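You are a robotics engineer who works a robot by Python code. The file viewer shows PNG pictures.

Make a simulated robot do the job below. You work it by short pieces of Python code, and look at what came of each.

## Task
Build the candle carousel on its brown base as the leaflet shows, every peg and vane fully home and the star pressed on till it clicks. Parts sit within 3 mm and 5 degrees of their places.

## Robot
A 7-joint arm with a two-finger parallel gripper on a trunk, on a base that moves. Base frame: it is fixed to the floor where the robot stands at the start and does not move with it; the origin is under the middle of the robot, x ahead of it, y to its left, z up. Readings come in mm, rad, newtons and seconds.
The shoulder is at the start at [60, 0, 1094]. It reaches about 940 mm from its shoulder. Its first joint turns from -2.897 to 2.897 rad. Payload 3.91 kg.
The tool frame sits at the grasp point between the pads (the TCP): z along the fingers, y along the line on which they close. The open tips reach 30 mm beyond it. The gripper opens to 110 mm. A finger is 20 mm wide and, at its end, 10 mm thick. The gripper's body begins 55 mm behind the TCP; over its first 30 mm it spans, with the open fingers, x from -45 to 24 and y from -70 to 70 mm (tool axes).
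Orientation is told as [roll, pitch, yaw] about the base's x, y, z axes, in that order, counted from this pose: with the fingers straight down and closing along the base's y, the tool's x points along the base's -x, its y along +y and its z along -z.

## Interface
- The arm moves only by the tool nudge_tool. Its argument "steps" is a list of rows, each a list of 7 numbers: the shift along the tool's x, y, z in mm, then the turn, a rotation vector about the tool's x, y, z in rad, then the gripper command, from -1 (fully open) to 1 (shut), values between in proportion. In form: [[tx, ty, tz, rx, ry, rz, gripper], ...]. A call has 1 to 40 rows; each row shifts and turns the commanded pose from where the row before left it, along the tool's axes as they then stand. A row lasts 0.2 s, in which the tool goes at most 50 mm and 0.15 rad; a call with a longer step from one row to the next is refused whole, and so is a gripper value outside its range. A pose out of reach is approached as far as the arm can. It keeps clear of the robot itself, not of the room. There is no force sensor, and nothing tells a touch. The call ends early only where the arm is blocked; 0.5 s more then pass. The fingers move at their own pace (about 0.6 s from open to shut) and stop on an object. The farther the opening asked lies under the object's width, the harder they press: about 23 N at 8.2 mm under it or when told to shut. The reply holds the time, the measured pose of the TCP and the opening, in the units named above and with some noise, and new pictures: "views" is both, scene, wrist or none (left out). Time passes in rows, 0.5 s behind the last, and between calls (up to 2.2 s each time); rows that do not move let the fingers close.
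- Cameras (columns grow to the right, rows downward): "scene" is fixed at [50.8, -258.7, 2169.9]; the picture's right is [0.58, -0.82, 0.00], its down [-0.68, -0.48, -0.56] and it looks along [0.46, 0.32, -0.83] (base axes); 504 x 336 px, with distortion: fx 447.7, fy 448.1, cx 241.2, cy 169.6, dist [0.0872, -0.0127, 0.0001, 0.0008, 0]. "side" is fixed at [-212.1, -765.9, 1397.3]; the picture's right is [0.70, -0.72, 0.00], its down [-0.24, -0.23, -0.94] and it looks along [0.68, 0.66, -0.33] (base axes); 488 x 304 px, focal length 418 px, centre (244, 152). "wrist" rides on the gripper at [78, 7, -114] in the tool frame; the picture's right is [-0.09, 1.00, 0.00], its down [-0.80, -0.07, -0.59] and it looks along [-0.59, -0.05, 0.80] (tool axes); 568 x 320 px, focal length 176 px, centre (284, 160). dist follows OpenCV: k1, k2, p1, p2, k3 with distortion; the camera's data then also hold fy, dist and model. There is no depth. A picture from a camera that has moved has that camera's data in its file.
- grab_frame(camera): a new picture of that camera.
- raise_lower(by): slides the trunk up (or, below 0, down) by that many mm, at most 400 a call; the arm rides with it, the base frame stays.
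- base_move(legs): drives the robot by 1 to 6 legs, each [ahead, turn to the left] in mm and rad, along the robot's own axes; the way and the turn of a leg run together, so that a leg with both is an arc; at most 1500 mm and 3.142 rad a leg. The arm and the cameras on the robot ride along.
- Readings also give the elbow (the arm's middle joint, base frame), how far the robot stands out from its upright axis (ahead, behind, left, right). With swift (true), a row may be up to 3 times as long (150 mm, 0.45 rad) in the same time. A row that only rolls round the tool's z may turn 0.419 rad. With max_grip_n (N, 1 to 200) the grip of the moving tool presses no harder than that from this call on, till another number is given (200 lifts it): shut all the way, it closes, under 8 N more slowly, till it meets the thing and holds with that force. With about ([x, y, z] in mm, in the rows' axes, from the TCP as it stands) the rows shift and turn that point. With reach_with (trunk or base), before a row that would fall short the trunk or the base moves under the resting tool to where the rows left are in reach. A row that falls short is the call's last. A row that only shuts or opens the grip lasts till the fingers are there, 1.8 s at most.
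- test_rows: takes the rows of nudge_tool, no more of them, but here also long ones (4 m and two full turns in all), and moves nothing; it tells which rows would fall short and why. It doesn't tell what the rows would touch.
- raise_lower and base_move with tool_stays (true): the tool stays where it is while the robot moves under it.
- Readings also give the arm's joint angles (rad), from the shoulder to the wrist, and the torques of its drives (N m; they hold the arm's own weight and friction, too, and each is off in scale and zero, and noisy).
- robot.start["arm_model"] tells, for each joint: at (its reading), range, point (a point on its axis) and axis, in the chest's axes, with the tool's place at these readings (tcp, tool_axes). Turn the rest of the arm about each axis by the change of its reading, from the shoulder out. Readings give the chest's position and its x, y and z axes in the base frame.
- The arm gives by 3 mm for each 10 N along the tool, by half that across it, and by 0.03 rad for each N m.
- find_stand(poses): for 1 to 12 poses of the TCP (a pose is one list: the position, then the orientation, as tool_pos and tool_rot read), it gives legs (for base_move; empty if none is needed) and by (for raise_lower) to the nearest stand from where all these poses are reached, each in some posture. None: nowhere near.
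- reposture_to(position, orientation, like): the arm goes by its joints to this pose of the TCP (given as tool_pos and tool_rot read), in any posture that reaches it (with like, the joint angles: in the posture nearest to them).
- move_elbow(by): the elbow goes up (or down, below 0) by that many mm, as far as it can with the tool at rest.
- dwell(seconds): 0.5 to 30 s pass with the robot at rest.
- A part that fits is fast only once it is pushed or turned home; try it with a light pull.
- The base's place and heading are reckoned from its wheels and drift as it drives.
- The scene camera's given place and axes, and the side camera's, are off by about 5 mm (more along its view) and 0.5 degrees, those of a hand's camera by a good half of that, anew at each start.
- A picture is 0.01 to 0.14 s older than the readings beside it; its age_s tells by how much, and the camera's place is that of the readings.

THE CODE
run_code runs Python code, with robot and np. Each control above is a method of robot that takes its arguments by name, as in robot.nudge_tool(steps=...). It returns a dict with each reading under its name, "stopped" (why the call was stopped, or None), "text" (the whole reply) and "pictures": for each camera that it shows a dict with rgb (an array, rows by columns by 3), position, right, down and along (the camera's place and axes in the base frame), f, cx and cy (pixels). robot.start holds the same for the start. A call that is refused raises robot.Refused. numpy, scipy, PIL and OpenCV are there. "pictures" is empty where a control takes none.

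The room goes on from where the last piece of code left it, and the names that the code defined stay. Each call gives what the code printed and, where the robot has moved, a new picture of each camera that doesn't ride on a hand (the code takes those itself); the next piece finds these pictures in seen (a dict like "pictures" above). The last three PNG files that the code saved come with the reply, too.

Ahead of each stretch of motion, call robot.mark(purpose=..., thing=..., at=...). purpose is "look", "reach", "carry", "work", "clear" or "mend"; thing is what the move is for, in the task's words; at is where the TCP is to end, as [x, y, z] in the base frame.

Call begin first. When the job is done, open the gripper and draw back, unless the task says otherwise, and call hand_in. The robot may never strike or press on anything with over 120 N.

Request:
begin()

```text
The code runs in /workdir/runs/start0.
time: 0.0
tool_pos: [291.4, -204.8, 1120.3]
tool_rot: [-0.001, 0.002, 0.0]
gripper_width: 110.0
joint angles: [0.066, -0.154, -0.599, 2.243, -0.101, 1.03, -0.607]
joint torques: [-0.15, -5.14, 0.28, -7.55, 0.09, -0.12, 0.03]
elbow: [28.1, -18.3, 1475.0]
trunk travel left (down, up): [-539.0, 71.0]
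robot x, y, heading: [-0.6, -1.3, 0.002]
stands out: [348.0, 250.0, 258.0, 275.0]
chest position: [-0.1, 0.1, 1093.9]
chest axes: [[1.0, 0.0, 0.0], [0.0, 1.0, 0.0], [0.0, 0.0, 1.0]]
at 0 s; pictures: scene, side
```

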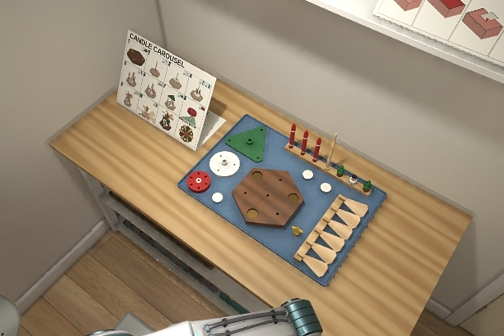

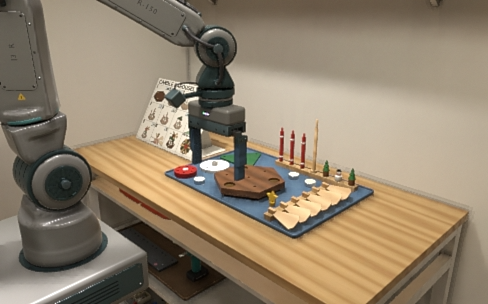

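```python
from PIL import Image
import cv2, json
print(robot.start.keys())
for k,v in robot.start.items():
    if k not in('pictures','text'): print(k,v)
P=robot.start['pictures']
for k,v in P.items():
    print(k,{a:b for a,b in v.items() if a!='rgb'})
def save(img,name,sc=3,box=None):
    im=Image.fromarray(img)
    if box: im=im.crop(box)
    im=im.resize((int(im.width*sc),int(im.height*sc)),Image.BICUBIC)
    im.save(name)
save(P['scene']['rgb'],'a.png',5,(165,100,400,300))
save(P['scene']['rgb'],'b.png',8,(105,20,235,160))
w=robot.grab_frame(camera='wrist')
print(w.keys())
save(w['pictures']['wrist']['rgb'],'c.png',2.5)
print({a:b for a,b in w['pictures']['wrist'].items() if a!='rgb'})
```

```text
dict_keys(['stopped', 'text', 'time', 'tool_pos', 'tool_rot', 'gripper_width', 'joint angles', 'joint torques', 'elbow', 'trunk travel left (down, up)', 'robot x, y, heading', 'stands out', 'chest position', 'chest axes', 'pictures', 'arm_model'])
stopped None
time 0.0
tool_pos [291.4, -204.8, 1120.3]
tool_rot [-0.001, 0.002, 0.0]
gripper_width 110.0
joint angles [0.066, -0.154, -0.599, 2.243, -0.101, 1.03, -0.607]
joint torques [-0.15, -5.14, 0.28, -7.55, 0.09, -0.12, 0.03]
elbow [28.1, -18.3, 1475.0]
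trunk travel left (down, up) [-539.0, 71.0]
robot x, y, heading [-0.6, -1.3, 0.002]
stands out [348.0, 250.0, 258.0, 275.0]
chest position [-0.1, 0.1, 1093.9]
chest axes [[1.0, 0.0, 0.0], [0.0, 1.0, 0.0], [0.0, 0.0, 1.0]]
arm_model {'at': [0.06562, -0.15394, -0.599, 2.24222, -0.10123, 1.02922, -0.60685], 'range': [[-2.86234, 2.86234], [-1.46608, 2.05949], [-2.56563, 2.56563], [0.03491, 2.56563], [-2.86234, 2.86234], [-2.00713, 2.00713], [-3.00197, 3.00197]], 'point': [[60.0, 0.0, -159.9], [60.0, 0.0, 0.1], [42.6, 1.1, 112.7], [31.2, -19.5, 380.4], [123.8, -88.4, 354.8], [291.3, -204.7, 232.1], [291.3, -204.7, 162.1]], 'axis': [[0.0, 0.0, -1.0], [0.0656, 0.9978, 0.0], [-0.153, 0.01, 0.9882], [0.6101, 0.7876, 0.0865], [0.7039, -0.4887, -0.5156], [0.5703, 0.8215, 0.0], [0.0, 0.0, -1.0]], 'slides': [False, False, False, False, False, False, False], 'tcp': [291.3, -204.7, 27.1], 'tool_axes': [[-1.0, 0.0, 0.0], [0.0, 1.0, 0.0], [0.0, 0.0, -1.0]]}
scene {'position': array([  50.8, -258.7, 2169.9]), 'right': array([ 0.5782, -0.8159,  0.    ]), 'down': array([-0.6759, -0.479 , -0.5601]), 'along': array([ 0.457 ,  0.3239, -0.8284]), 'f': 447.7, 'cx': 241.2, 'cy': 169.6, 'fy': 448.1, 'dist': array([ 0.0872, -0.0127,  0.0001,  0.0008,  0.    ]), 'model': 'radial', 'age_s': 0.03}
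wrist {'position': array([ 213.9, -196.8, 1235.3]), 'right': array([ 8.780e-02,  9.961e-01, -9.000e-04]), 'down': array([ 0.801 , -0.07  ,  0.5946]), 'along': array([ 0.5922, -0.0528, -0.8041]), 'f': 176.1, 'cx': 284.0, 'cy': 160.0, 'age_s': 0.042}
side {'position': array([-212.1, -765.9, 1397.3]), 'right': array([ 0.6962, -0.7179,  0.    ]), 'down': array([-0.2371, -0.2299, -0.9439]), 'along': array([ 0.6776,  0.6571, -0.3303]), 'f': 417.6, 'cx': 244.0, 'cy': 152.0, 'age_s': 0.024}
dict_keys(['stopped', 'text', 'taken', 'pictures'])
{'position': array([ 213.9, -196.8, 1235.3]), 'right': array([ 8.780e-02,  9.961e-01, -9.000e-04]), 'down': array([ 0.801 , -0.07  ,  0.5946]), 'along': array([ 0.5922, -0.0528, -0.8041]), 'f': 176.1, 'cx': 284.0, 'cy': 160.0, 'age_s': 0.042}
at 0 s; pictures: a.png, b.png, c.png
```

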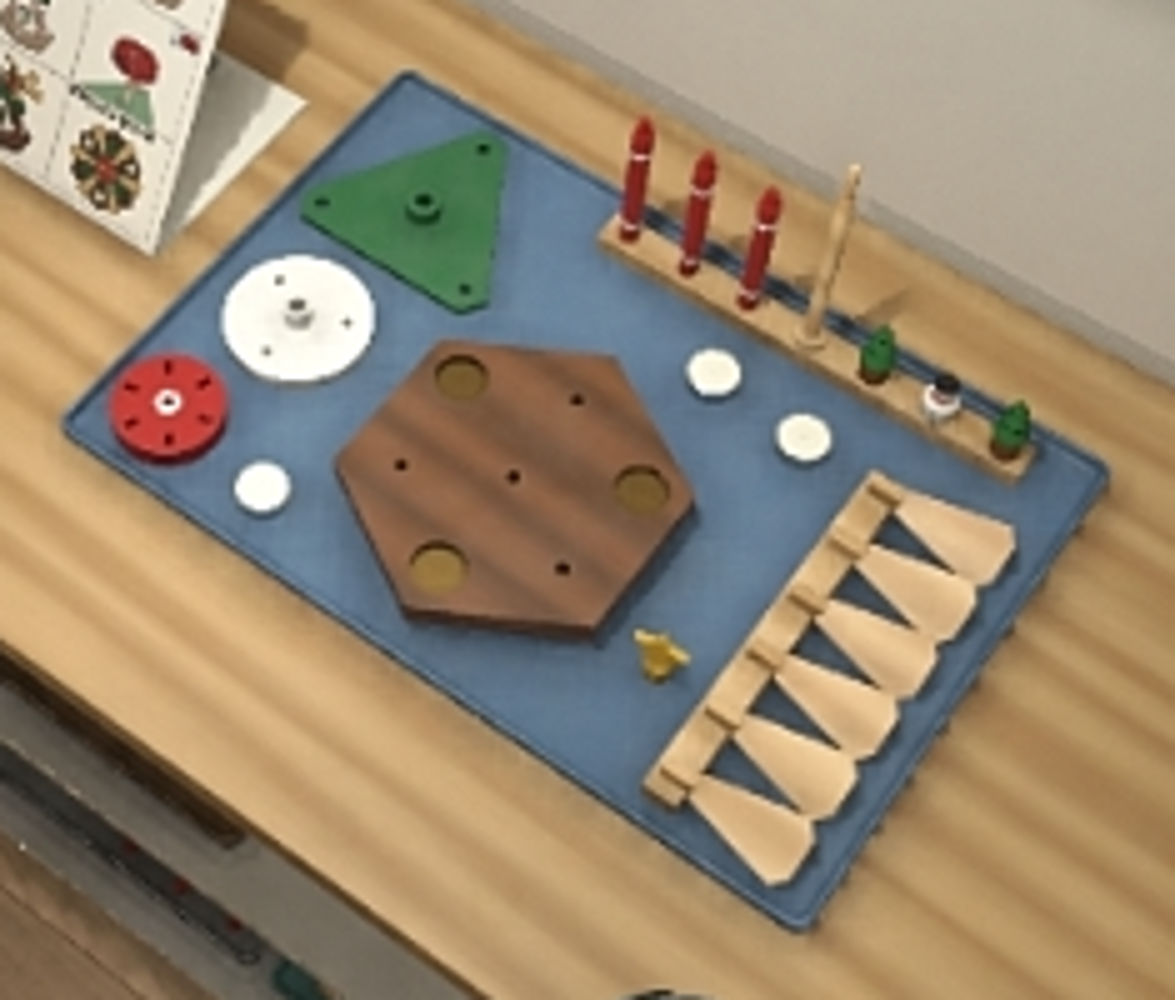

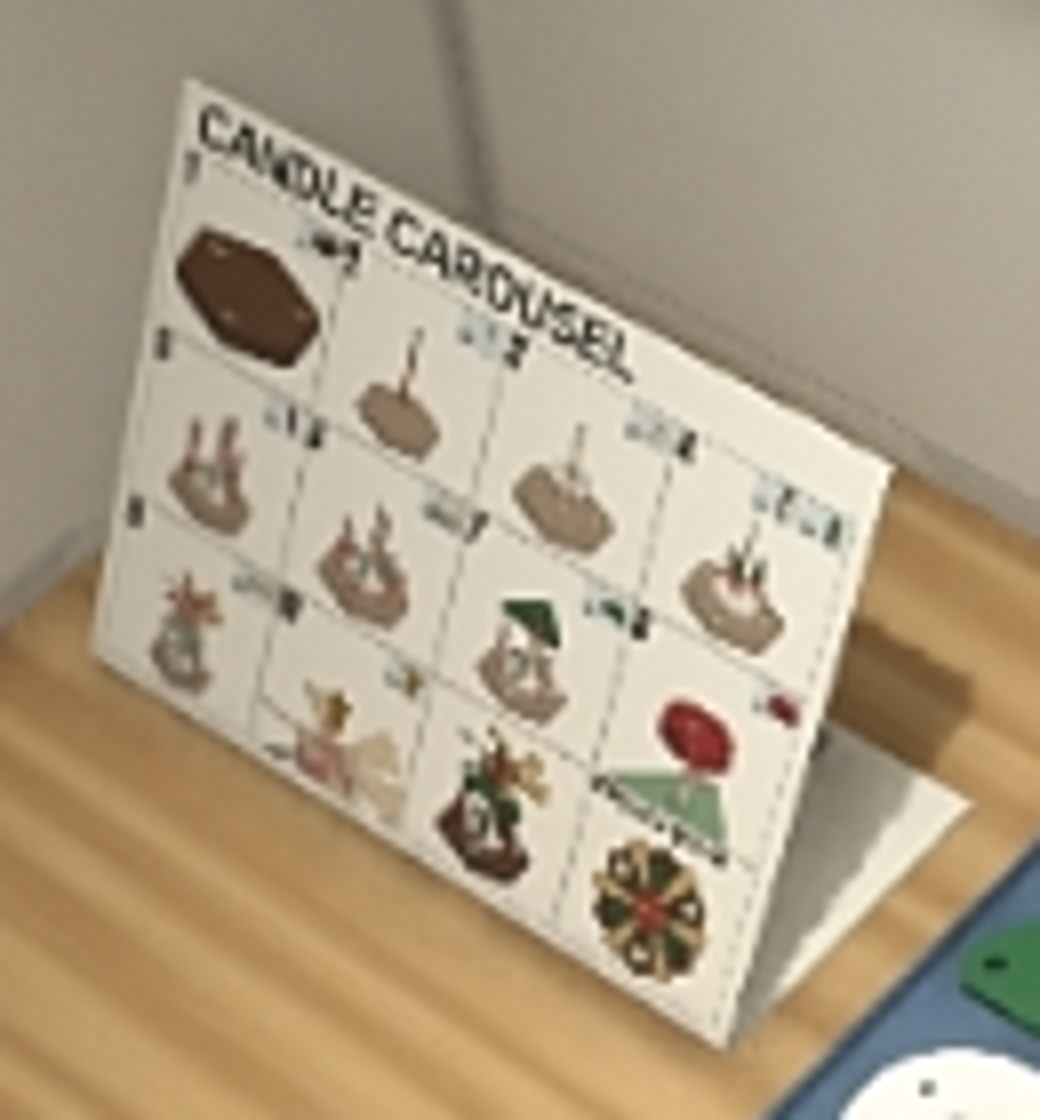

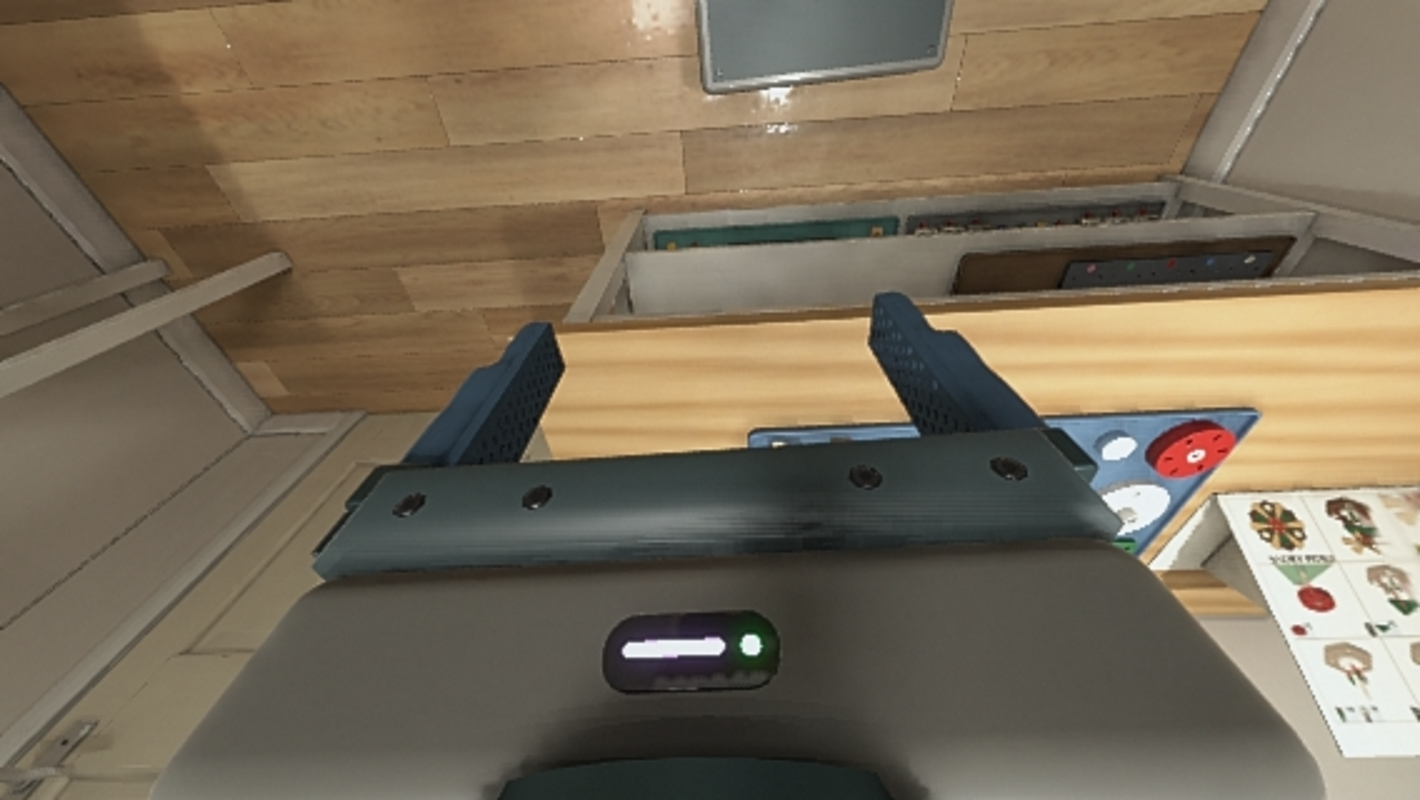

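```python
def grab(cam,n=8):
    ims=[];p=None
    for i in range(n):
        p=robot.grab_frame(camera=cam)['pictures'][cam]
        ims.append(p['rgb'].astype(np.float32))
    p=dict(p); p['f32']=np.mean(ims,0); p['rgb']=np.clip(p['f32']+.5,0,255).astype(np.uint8)
    p['sd']=float(np.std(ims,0).mean())
    return p
import time
t=time.time()
S0=grab('scene',16); D0=grab('side',16); W0=grab('wrist',8)
print(time.time()-t,S0['sd'],D0['sd'],W0['sd'])
def save(img,name,sc=3,box=None,rot=False):
    im=Image.fromarray(img)
    if box: im=im.crop(box)
    im=im.resize((int(im.width*sc),int(im.height*sc)),Image.LANCZOS)
    if rot: im=im.rotate(180)
    im.save(name)
save(D0['rgb'],'a.png',6,(155,110,385,250))
save(S0['rgb'],'b.png',9,(105,20,235,160))
save(W0['rgb'],'c.png',9,(440,150,568,320),True)
```

```text
17.252397775650024 0.7437105774879456 0.7700502872467041 7.633116245269775
at 0 s; pictures: a.png, b.png, c.png
```

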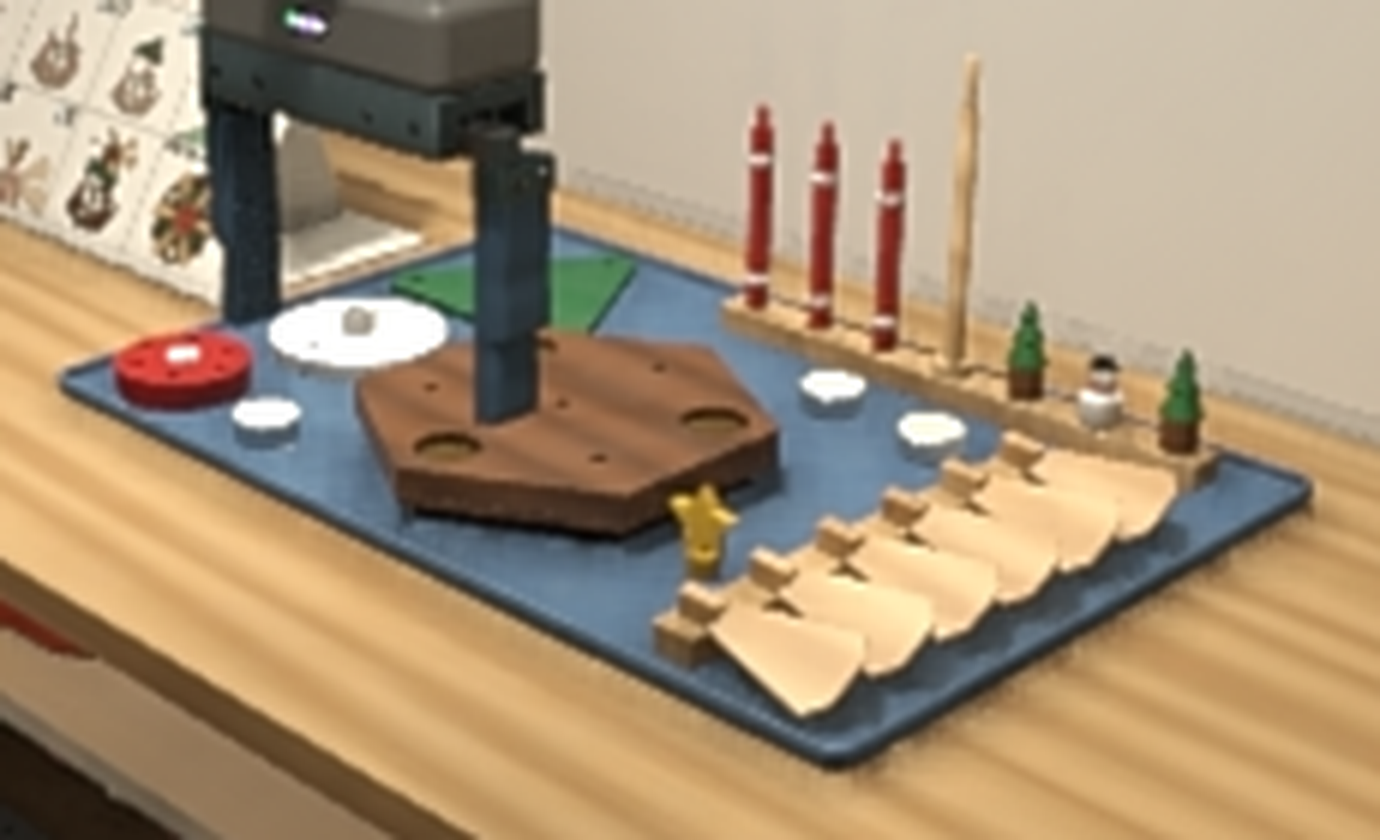

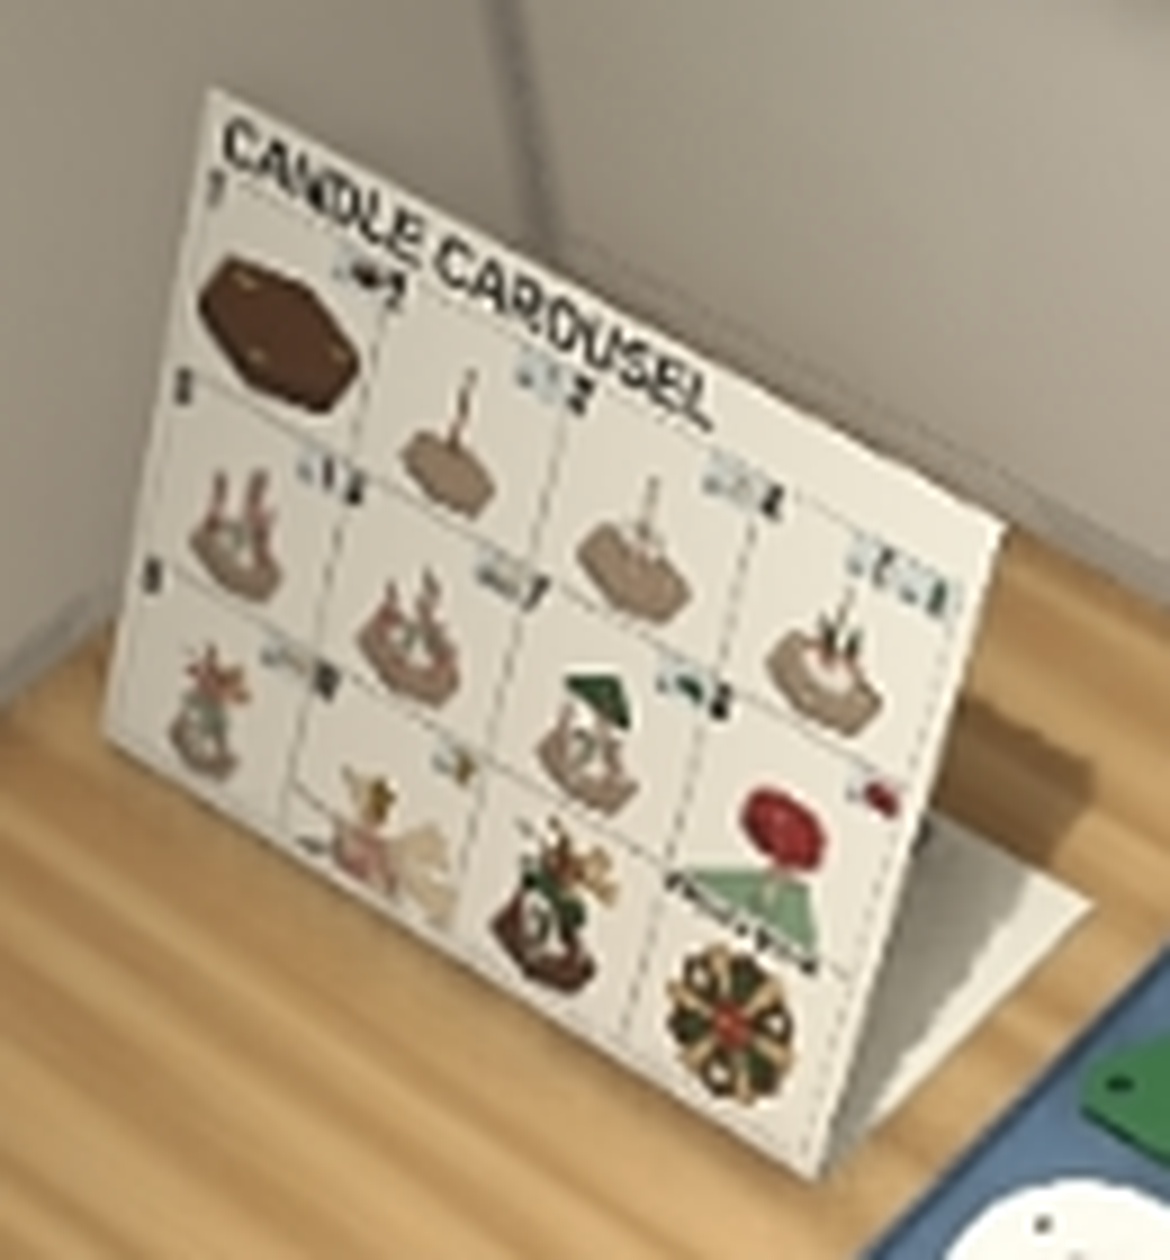

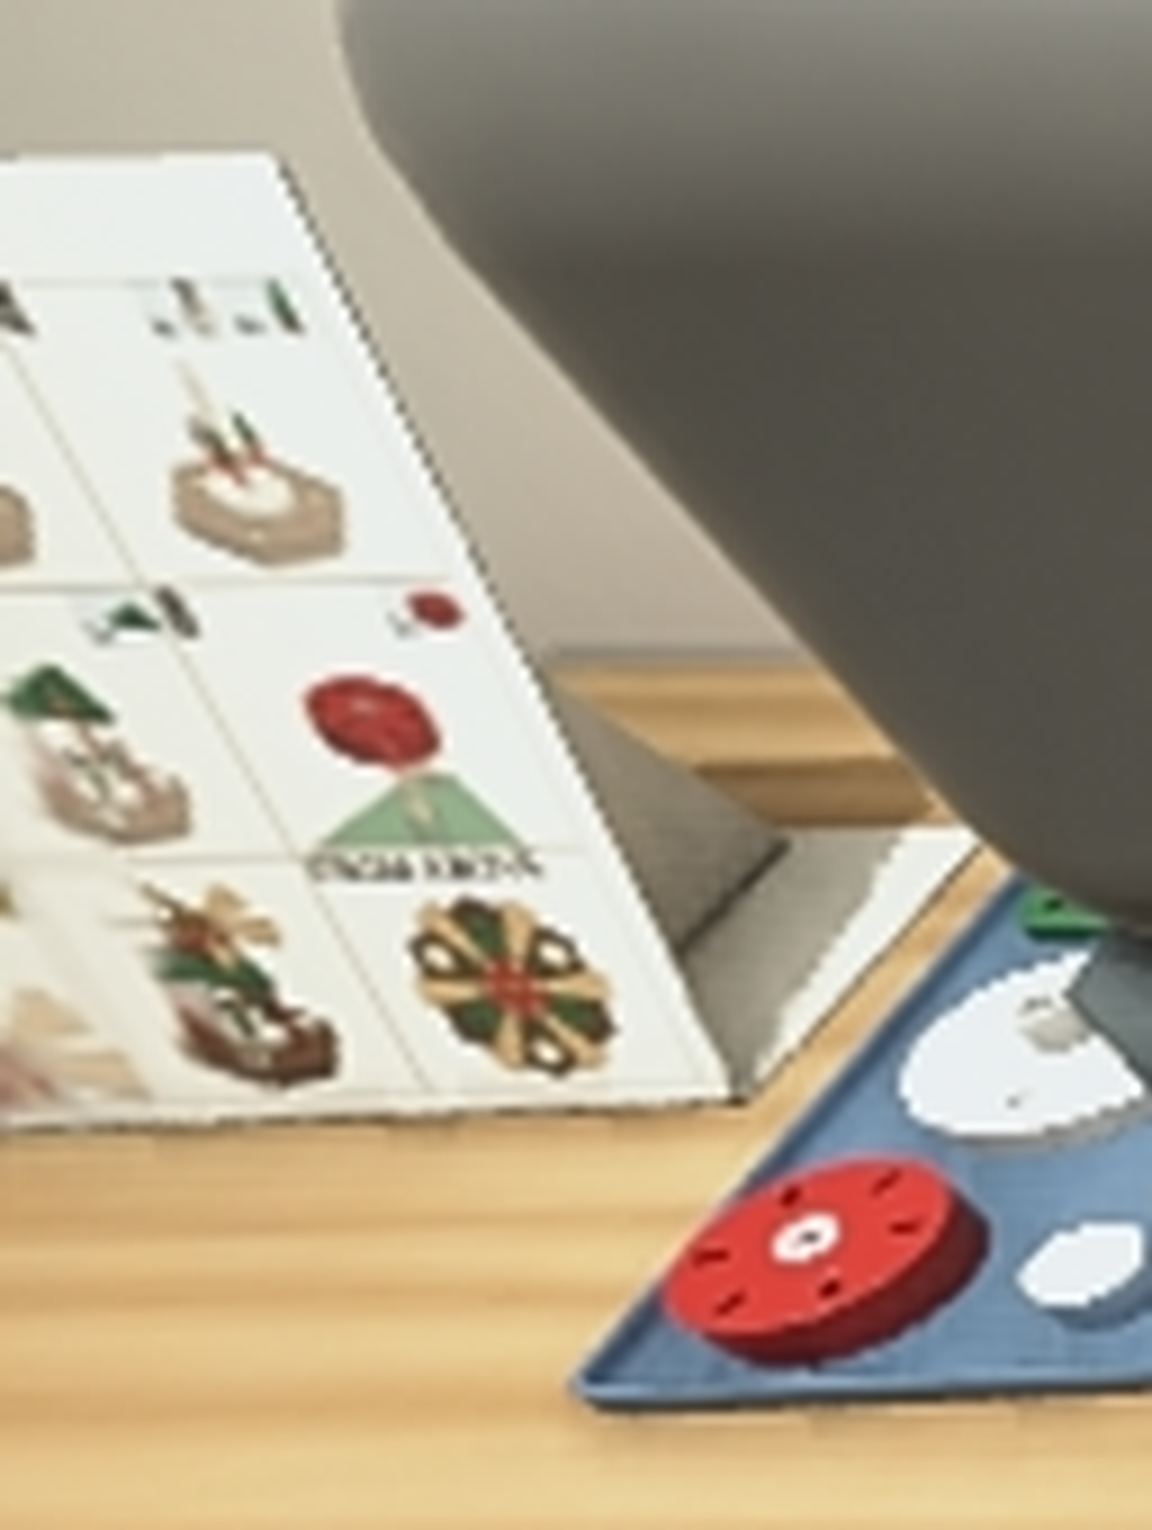

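```python
from scipy.spatial.transform import Rotation as Rot
from scipy.optimize import least_squares
np.set_printoptions(precision=2,suppress=True,linewidth=150)
def camR(c):
    M=np.array([c['right'],c['down'],c['along']],float)
    u,s,vt=np.linalg.svd(M); return u@vt
def proj(c,X):
    X=np.atleast_2d(np.array(X,float))
    q=(X-np.array(c['position']))@camR(c).T
    x=q[:,0]/q[:,2];y=q[:,1]/q[:,2]
    if 'dist' in c:
        k1,k2,p1,p2,k3=c['dist']; r2=x*x+y*y; g=1+k1*r2+k2*r2**2+k3*r2**3
        x,y=x*g+2*p1*x*y+p2*(r2+2*x*x),y*g+p1*(r2+2*y*y)+2*p2*x*y
    return np.stack([c['f']*x+c['cx'],c.get('fy',c['f'])*y+c['cy']],1)
def ray(c,uv):
    x=(uv[0]-c['cx'])/c['f'];y=(uv[1]-c['cy'])/c.get('fy',c['f'])
    if 'dist' in c:
        k1,k2,p1,p2,k3=c['dist'];x0,y0=x,y
        for i in range(20):
            r2=x*x+y*y; g=1+k1*r2+k2*r2**2+k3*r2**3
            x=(x0-(2*p1*x*y+p2*(r2+2*x*x)))/g; y=(y0-(p1*(r2+2*y*y)+2*p2*x*y))/g
    d=camR(c).T@np.array([x,y,1]); return np.array(c['position'],float),d/np.linalg.norm(d)
def onz(c,uv,z):
    o,d=ray(c,uv); return o+d*(z-o[2])/d[2]
def tri(obs):
    A=np.zeros((3,3));b=np.zeros(3)
    for c,uv in obs:
        o,d=ray(c,uv);M=np.eye(3)-np.outer(d,d);A+=M;b+=M@o
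    X=np.linalg.solve(A,b)
    return X,[ (proj(c,X)[0]-np.array(uv)).round(1) for c,uv in obs]
# pixel coordinates: continuous (edge of image = 0); convention to be checked
s=lambda x,y:(165+x/5,100+y/5)
d=lambda x,y:(155+x/6,110+y/6)
pts={'matFL':(s(65,428),d(60,380)),'matFR':(s(800,932),d(835,765)),'matBR':(s(1108,470),d(1312,488)),
'hubtop':(s(168,401),d(183,353)),'disctop':(s(297,305),d(358,311)),'ctr':(s(514,477),d(562,403)),
'h1':(s(401,465),d(431,386)),'h2':(s(577,400),d(659,367)),'h3':(s(563,568),d(598,458)),
'c1':(s(262,487),d(266,412)),'c2':(s(714,372),d(833,385)),'c3':(s(803,437),d(932,429)),
'p1':(s(645,119),d(763,105)),'p2':(s(708,153),d(828,122)),'p3':(s(773,188),d(895,141)),'sp':(s(855,165),d(973,56)),
't1':(s(885,325),d(1032,301)),'sn':(s(948,381),d(1104,357)),'t2':(s(1021,402),d(1188,350)),
'v1':(s(680,778),d(703,590)),'v6':(s(885,487),d(1023,441)),'star':(s(660,645),d(706,487)),
'roofh':(s(484,149),d(612,262)),'roofh2':(s(321,203),d(418,279))}
for k,(a,b) in pts.items():
    print(k,*tri([(S0,a),(D0,b)]))
for uv in [(50,146),(474,212)]: print(onz(S0,uv,880))
```

```text
matFL [602.04 413.51 824.64] [array([-1.8,  0.7]), array([ 1.9, -0.3])]
matFR [ 588.1  -185.98  814.57] [array([-2.2,  0.5]), array([ 2.5, -0.6])]
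matBR [1001.42 -197.78  817.28] [array([-1.9,  0.3]), array([ 1.9, -0.5])]
hubtop [654.27 360.11 842.06] [array([-1.7,  0.6]), array([ 1.8, -0.3])]
disctop [772.46 334.39 843.95] [array([-1.6,  0.5]), array([ 1.6, -0.3])]
ctr [737.48 124.29 853.44] [array([-1.8,  0.5]), array([ 1.9, -0.4])]
h1 [699.82 191.68 855.45] [array([-1.7,  0.6]), array([ 1.8, -0.4])]
h2 [816.29 122.51 852.78] [array([-1.5,  0.4]), array([ 1.5, -0.3])]
h3 [697.91  59.68 852.49] [array([-2. ,  0.6]), array([ 2.1, -0.4])]
c1 [639.7  266.37 835.58] [array([-1.7,  0.6]), array([ 1.8, -0.3])]
c2 [904.16  61.68 833.1 ] [array([-1.6,  0.4]), array([ 1.6, -0.4])]
c3 [894.61 -16.33 831.05] [array([-1.5,  0.4]), array([ 1.5, -0.4])]
p1 [970.87 175.33 969.25] [array([-1.5,  0.4]), array([ 1.4, -0.3])]
p2 [970.63 124.41 968.63] [array([-1.5,  0.4]), array([ 1.4, -0.3])]
p3 [970.48  73.58 967.34] [array([-1.6,  0.4]), array([ 1.5, -0.4])]
sp [ 970.51   22.72 1028.91] [array([-1.5,  0.3]), array([ 1.4, -0.4])]
t1 [968.72 -28.85 892.27] [array([-1.3,  0.3]), array([ 1.3, -0.3])]
sn [964.79 -82.09 873.51] [array([-1.6,  0.3]), array([ 1.6, -0.4])]
t2 [ 966.05 -132.32  891.01] [array([-1.4,  0.3]), array([ 1.4, -0.4])]
v1 [616.61 -80.95 853.13] [array([-1.5,  0.4]), array([ 1.7, -0.4])]
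v6 [881.29 -84.53 848.37] [array([-1.4,  0.3]), array([ 1.4, -0.3])]
star [681.53 -26.22 867.76] [array([-1.3,  0.3]), array([ 1.4, -0.3])]
roofh [981.98 310.74 829.13] [array([-1.4,  0.4]), array([ 1.3, -0.3])]
roofh2 [867.98 382.23 828.29] [array([-1.3,  0.4]), array([ 1.3, -0.3])]
[452.01 858.48 880.  ]
[1059.38 -456.37  880.  ]
at 0 s; pictures: none, as the robot has not moved
```

```python
save(S0['rgb'],'a.png',3)
save(D0['rgb'],'b.png',3)
for uv in [(50,146),(474,212),(265,305),(150,220)]: print(onz(S0,uv,812))
for uv in [(226,130),(400,121),(560,113)]: print('w',onz(W0,uv,812))
for uv in [(283,37),(376,27)]: 
    for z in (300,400,500,600): print('base',z,onz(W0,uv,z))
```

```text
[473.17 917.38 812.  ]
[1112.55 -466.79  812.  ]
[439.05 -71.51 812.  ]
[453.08 405.3  812.  ]
w [ 413.54 -369.39  812.  ]
w [427.56  82.97 812.  ]
w [440.43 473.68 812.  ]
base 300 [ 238.63 -204.17  300.  ]
base 400 [ 235.98 -203.38  400.  ]
base 500 [ 233.34 -202.59  500.  ]
base 600 [ 230.7 -201.8  600. ]
base 300 [238.59 191.52 300.  ]
base 400 [235.95 150.   400.  ]
base 500 [233.31 108.48 500.  ]
base 600 [230.67  66.96 600.  ]
at 0 s; pictures: a.png, b.png
```

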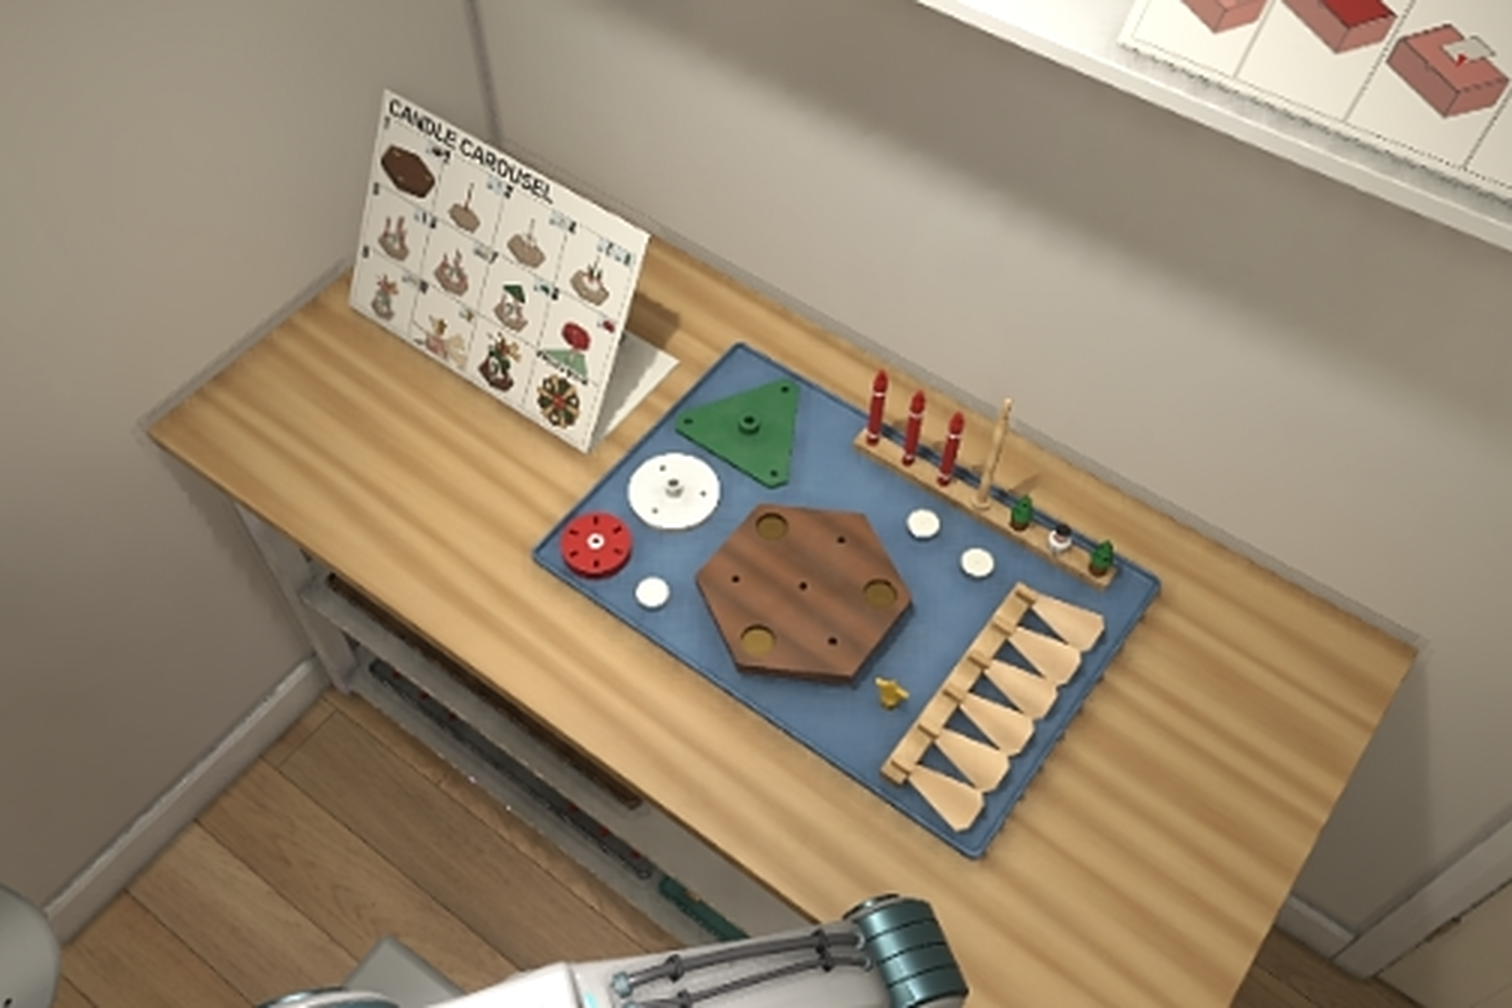

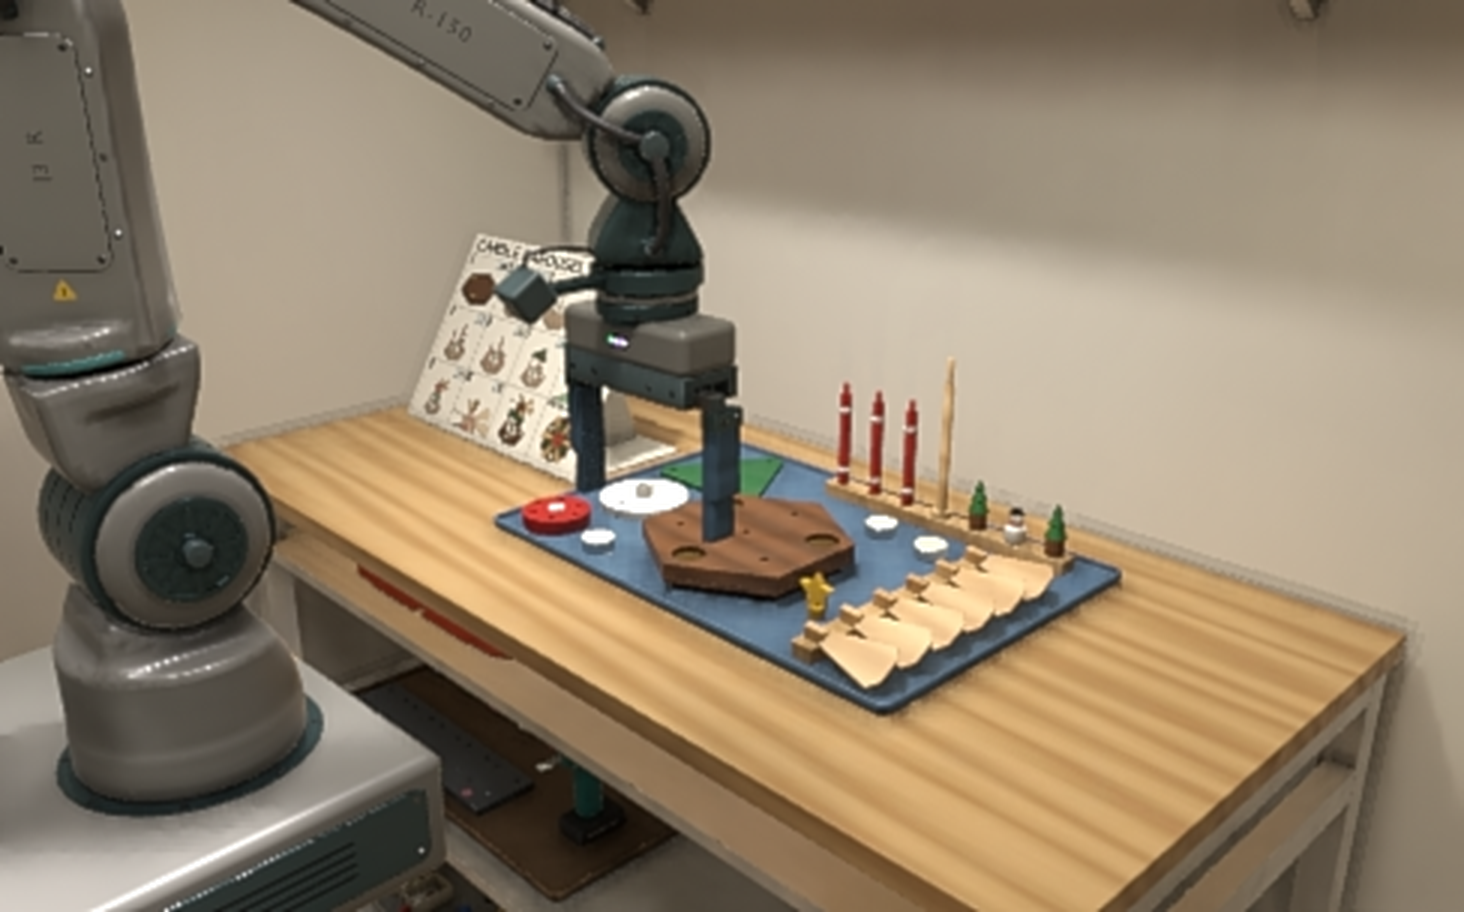

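```python
print('leg',onz(W0,(643/2.5,212/2.5),0), onz(W0,(1178/2.5,177/2.5),0))
TL,r=tri([(S0,(386/3,90/3)),(D0,(478/3,235/3))]);print(TL,r)
BL,r=tri([(S0,(349/3,305/3)),(D0,(408/3,412/3))]);print(BL,r)
TR,r=tri([(S0,(650/3,235/3)),(W0,(568-272/9,320-153/9))]);print(TR,r)
BR,r=tri([(S0,(589/3,451/3)),(W0,(568-742/9,320-1102/9))]);print(BR,r)
print(tri([(S0,s(65,428)),(W0,(568-572/9,320-1388/9))]))
print(tri([(S0,s(168,401)),(W0,(568-806/9,320-1238/9))]))
print(tri([(D0,d(183,353)),(W0,(568-806/9,320-1238/9))]))
R0=np.diag([-1.,1,-1])
def rpy2R(r): return Rot.from_euler('xyz',r).as_matrix()@R0
def R2rpy(R): return Rot.from_matrix(R@R0.T).as_euler('xyz')
def ori(head,tilt,spin=0,side=0):
    return Rot.from_euler('z',head,degrees=True).as_matrix()@Rot.from_euler('x',side,degrees=True).as_matrix()@Rot.from_euler('y',-tilt,degrees=True).as_matrix()@R0@Rot.from_euler('z',spin,degrees=True).as_matrix()
Rm=rpy2R(robot.start['tool_rot']); pm=np.array(robot.start['tool_pos'])
print(Rm.T@(W0['position']-pm)); print(np.round(camR(W0)@Rm,4).tolist())
```

```text
leg [ 490.43 -400.64    0.  ] [526.31 966.36   0.  ]
[ 910.97  861.98 1081.06] [array([-1.5,  0.5]), array([ 1.2, -0.2])]
[765.14 866.27 826.58] [array([-1.4,  0.5]), array([ 1.3, -0.2])]
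[ 905.75  460.62 1074.7 ] [array([-2.6,  0.5]), array([-3.7,  1.2])]
[762.47 465.91 813.4 ] [array([-3. ,  1.1]), array([-3.2,  2.2])]
(array([594.84, 408.63, 834.81]), [array([-2.4,  1.3]), array([-2.9,  2.6])])
(array([652.12, 362.4 , 840.06]), [array([-2.6,  1. ]), array([-2.9,  2.3])])
(array([637.47, 353.77, 847.2 ]), [array([-0.9,  0. ]), array([-1.1,  0.6])])
[  77.73    7.89 -114.85]
[[-0.0877, 0.9961, -0.0003], [-0.7998, -0.0706, -0.5961], [-0.5938, -0.0521, 0.8029]]
at 0 s; pictures: none, as the robot has not moved
```

```python
robot.mark(purpose='reach',thing='candle carousel parts on the mat',at=[471,-205,1120])
r=robot.base_move(legs=[[180,0]])
print(r['text'])
print({a:b for a,b in r['pictures']['scene'].items() if a!='rgb'})
```

```text
time: 1.8
tool_pos: [468.3, -205.7, 1122.0]
tool_rot: [-0.001, 0.002, 0.0]
gripper_width: 110.0
joint angles: [0.066, -0.154, -0.599, 2.243, -0.101, 1.03, -0.607]
joint torques: [-0.17, -4.52, 0.13, -7.68, 0.11, -0.11, 0.03]
elbow: [207.2, -19.6, 1475.3]
trunk travel left (down, up): [-539.0, 71.0]
robot x, y, heading: [176.7, -0.3, -0.0]
stands out: [349.0, 250.0, 258.0, 275.0]
chest position: [177.4, 0.3, 1094.3]
chest axes: [[1.0, -0.0006, -0.0004], [0.0006, 1.0, 0.0], [0.0004, 0.0, 1.0]]
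{'position': array([  50.8, -258.7, 2169.9]), 'right': array([ 0.58, -0.82,  0.  ]), 'down': array([-0.68, -0.48, -0.56]), 'along': array([ 0.46,  0.32, -0.83]), 'f': 447.7, 'cx': 241.2, 'cy': 169.6, 'fy': 448.1, 'dist': array([ 0.09, -0.01,  0.  ,  0.  ,  0.  ]), 'model': 'radial', 'age_s': 0.021}
at 2 s; pictures: scene, side
```

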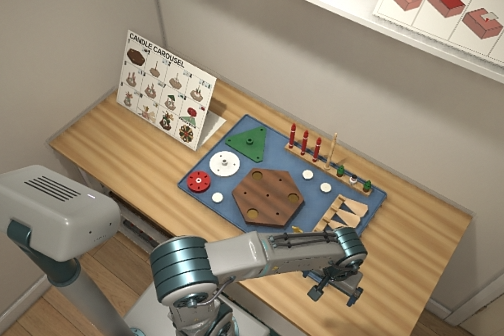

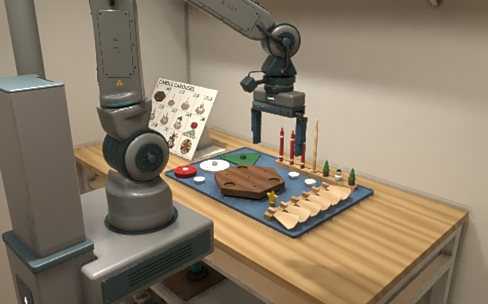

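```python
LOG=[robot.start,r]
AM=robot.start['arm_model']
def fk(q,chest,axes=None):
    p=np.array(AM['tcp'],float);R=np.array(AM['tool_axes'],float).T
    for i in range(6,-1,-1):
        a=np.array(AM['axis'][i]);a=a/np.linalg.norm(a);o=np.array(AM['point'][i])
        Q=Rot.from_rotvec(a*(q[i]-AM['at'][i])).as_matrix()
        p=o+Q@(p-o);R=Q@R
    if axes is not None:
        A=np.array(axes).T;p=A@p;R=A@R
    return p+np.array(chest),R
print(fk(r['joint angles'],r['chest position'])[0])
for i in range(3):
    w=robot.grab_frame(camera='wrist');print(w['text'],w['taken'],w['pictures']['wrist']['position'])
CAMP=np.array([78.,7,-114]); CAMR=camR(W0)@Rm
def wcam(p,R,cp=None,cr=None):
    cp=CAMP if cp is None else cp; cr=CAMR if cr is None else cr
    M=cr@R.T
    return dict(position=p+R@cp,right=M[0],down=M[1],along=M[2],f=176.1,cx=284.,cy=160.)
W1=grab('wrist',8)
save(W1['rgb'],'a.png',2.5)
# simulated leaflet views
src=np.array([proj(S0,x)[0] for x in (TL,TR,BR,BL)],np.float32)
src=np.array([(386/3,90/3),(650/3,235/3),(589/3,451/3),(349/3,305/3)],np.float32)
L3=np.array([[911,862,1081],[906,461,1078],[762,466,820],[765,866,822]],float)
def simleaf(cam,head,tilt):
    R=ori(head,tilt);p=np.array(cam,float)-R@CAMP
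    c=wcam(p,R);dst=proj(c,L3).astype(np.float32)
    H=cv2.getPerspectiveTransform(src,dst)
    m=np.zeros(S0['rgb'].shape[:2],np.uint8);cv2.fillPoly(m,[src.astype(np.int32)],255)
    im=cv2.warpPerspective(S0['rgb']*(m[...,None]>0),H,(568,320))
    out=np.where(GM[...,None],W1['rgb'],im)
    n=np.array([-.87,0,.49]);tip=min((p+R@np.array([x,y,30])-L3[2])@n for x in(-10,10) for y in(-65,65))
    print(p,'wrist dist',np.linalg.norm(p-R[:,2]*205-np.array([237,0,1094])).round(),'tip clear',tip.round())
    return out[::-1,::-1]
GM=np.zeros((320,568),np.uint8)
cv2.fillPoly(GM,[(np.array([(150,800),(320,585),(312,555),(350,490),(375,465),(410,460),(475,370),(530,322),(552,322),(565,370),(520,460),(915,435),(868,345),(875,293),(905,293),(960,335),(1040,428),(1075,432),(1120,535),(1310,740),(1330,800)])/2.5).astype(np.int32)],1);GM=GM>0
ims=[simleaf((600,600,1000),15,42),simleaf((640,590,1040),15,38),simleaf((650,600,1030),12,42),simleaf((655,560,1080),15,32)]
save(np.vstack([np.hstack(ims[:2]),np.hstack(ims[2:])]),'b.png',1.3)
```

```text
[ 468.31 -204.18 1121.17]
taken  [ 391.  -199.1 1235.7]
taken  [ 391.  -199.1 1235.7]
taken  [ 391.  -199.1 1235.7]
[731.48 627.98 967.47] wrist dist 695.0 tip clear 53.0
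[768.98 617.31 998.19] wrist dist 717.0 tip clear 36.0
[782.77 621.06 997.47] wrist dist 724.0 tip clear 26.0
[ 779.06  585.99 1024.66] wrist dist 716.0 tip clear 40.0
at 2 s; pictures: a.png, b.png
```

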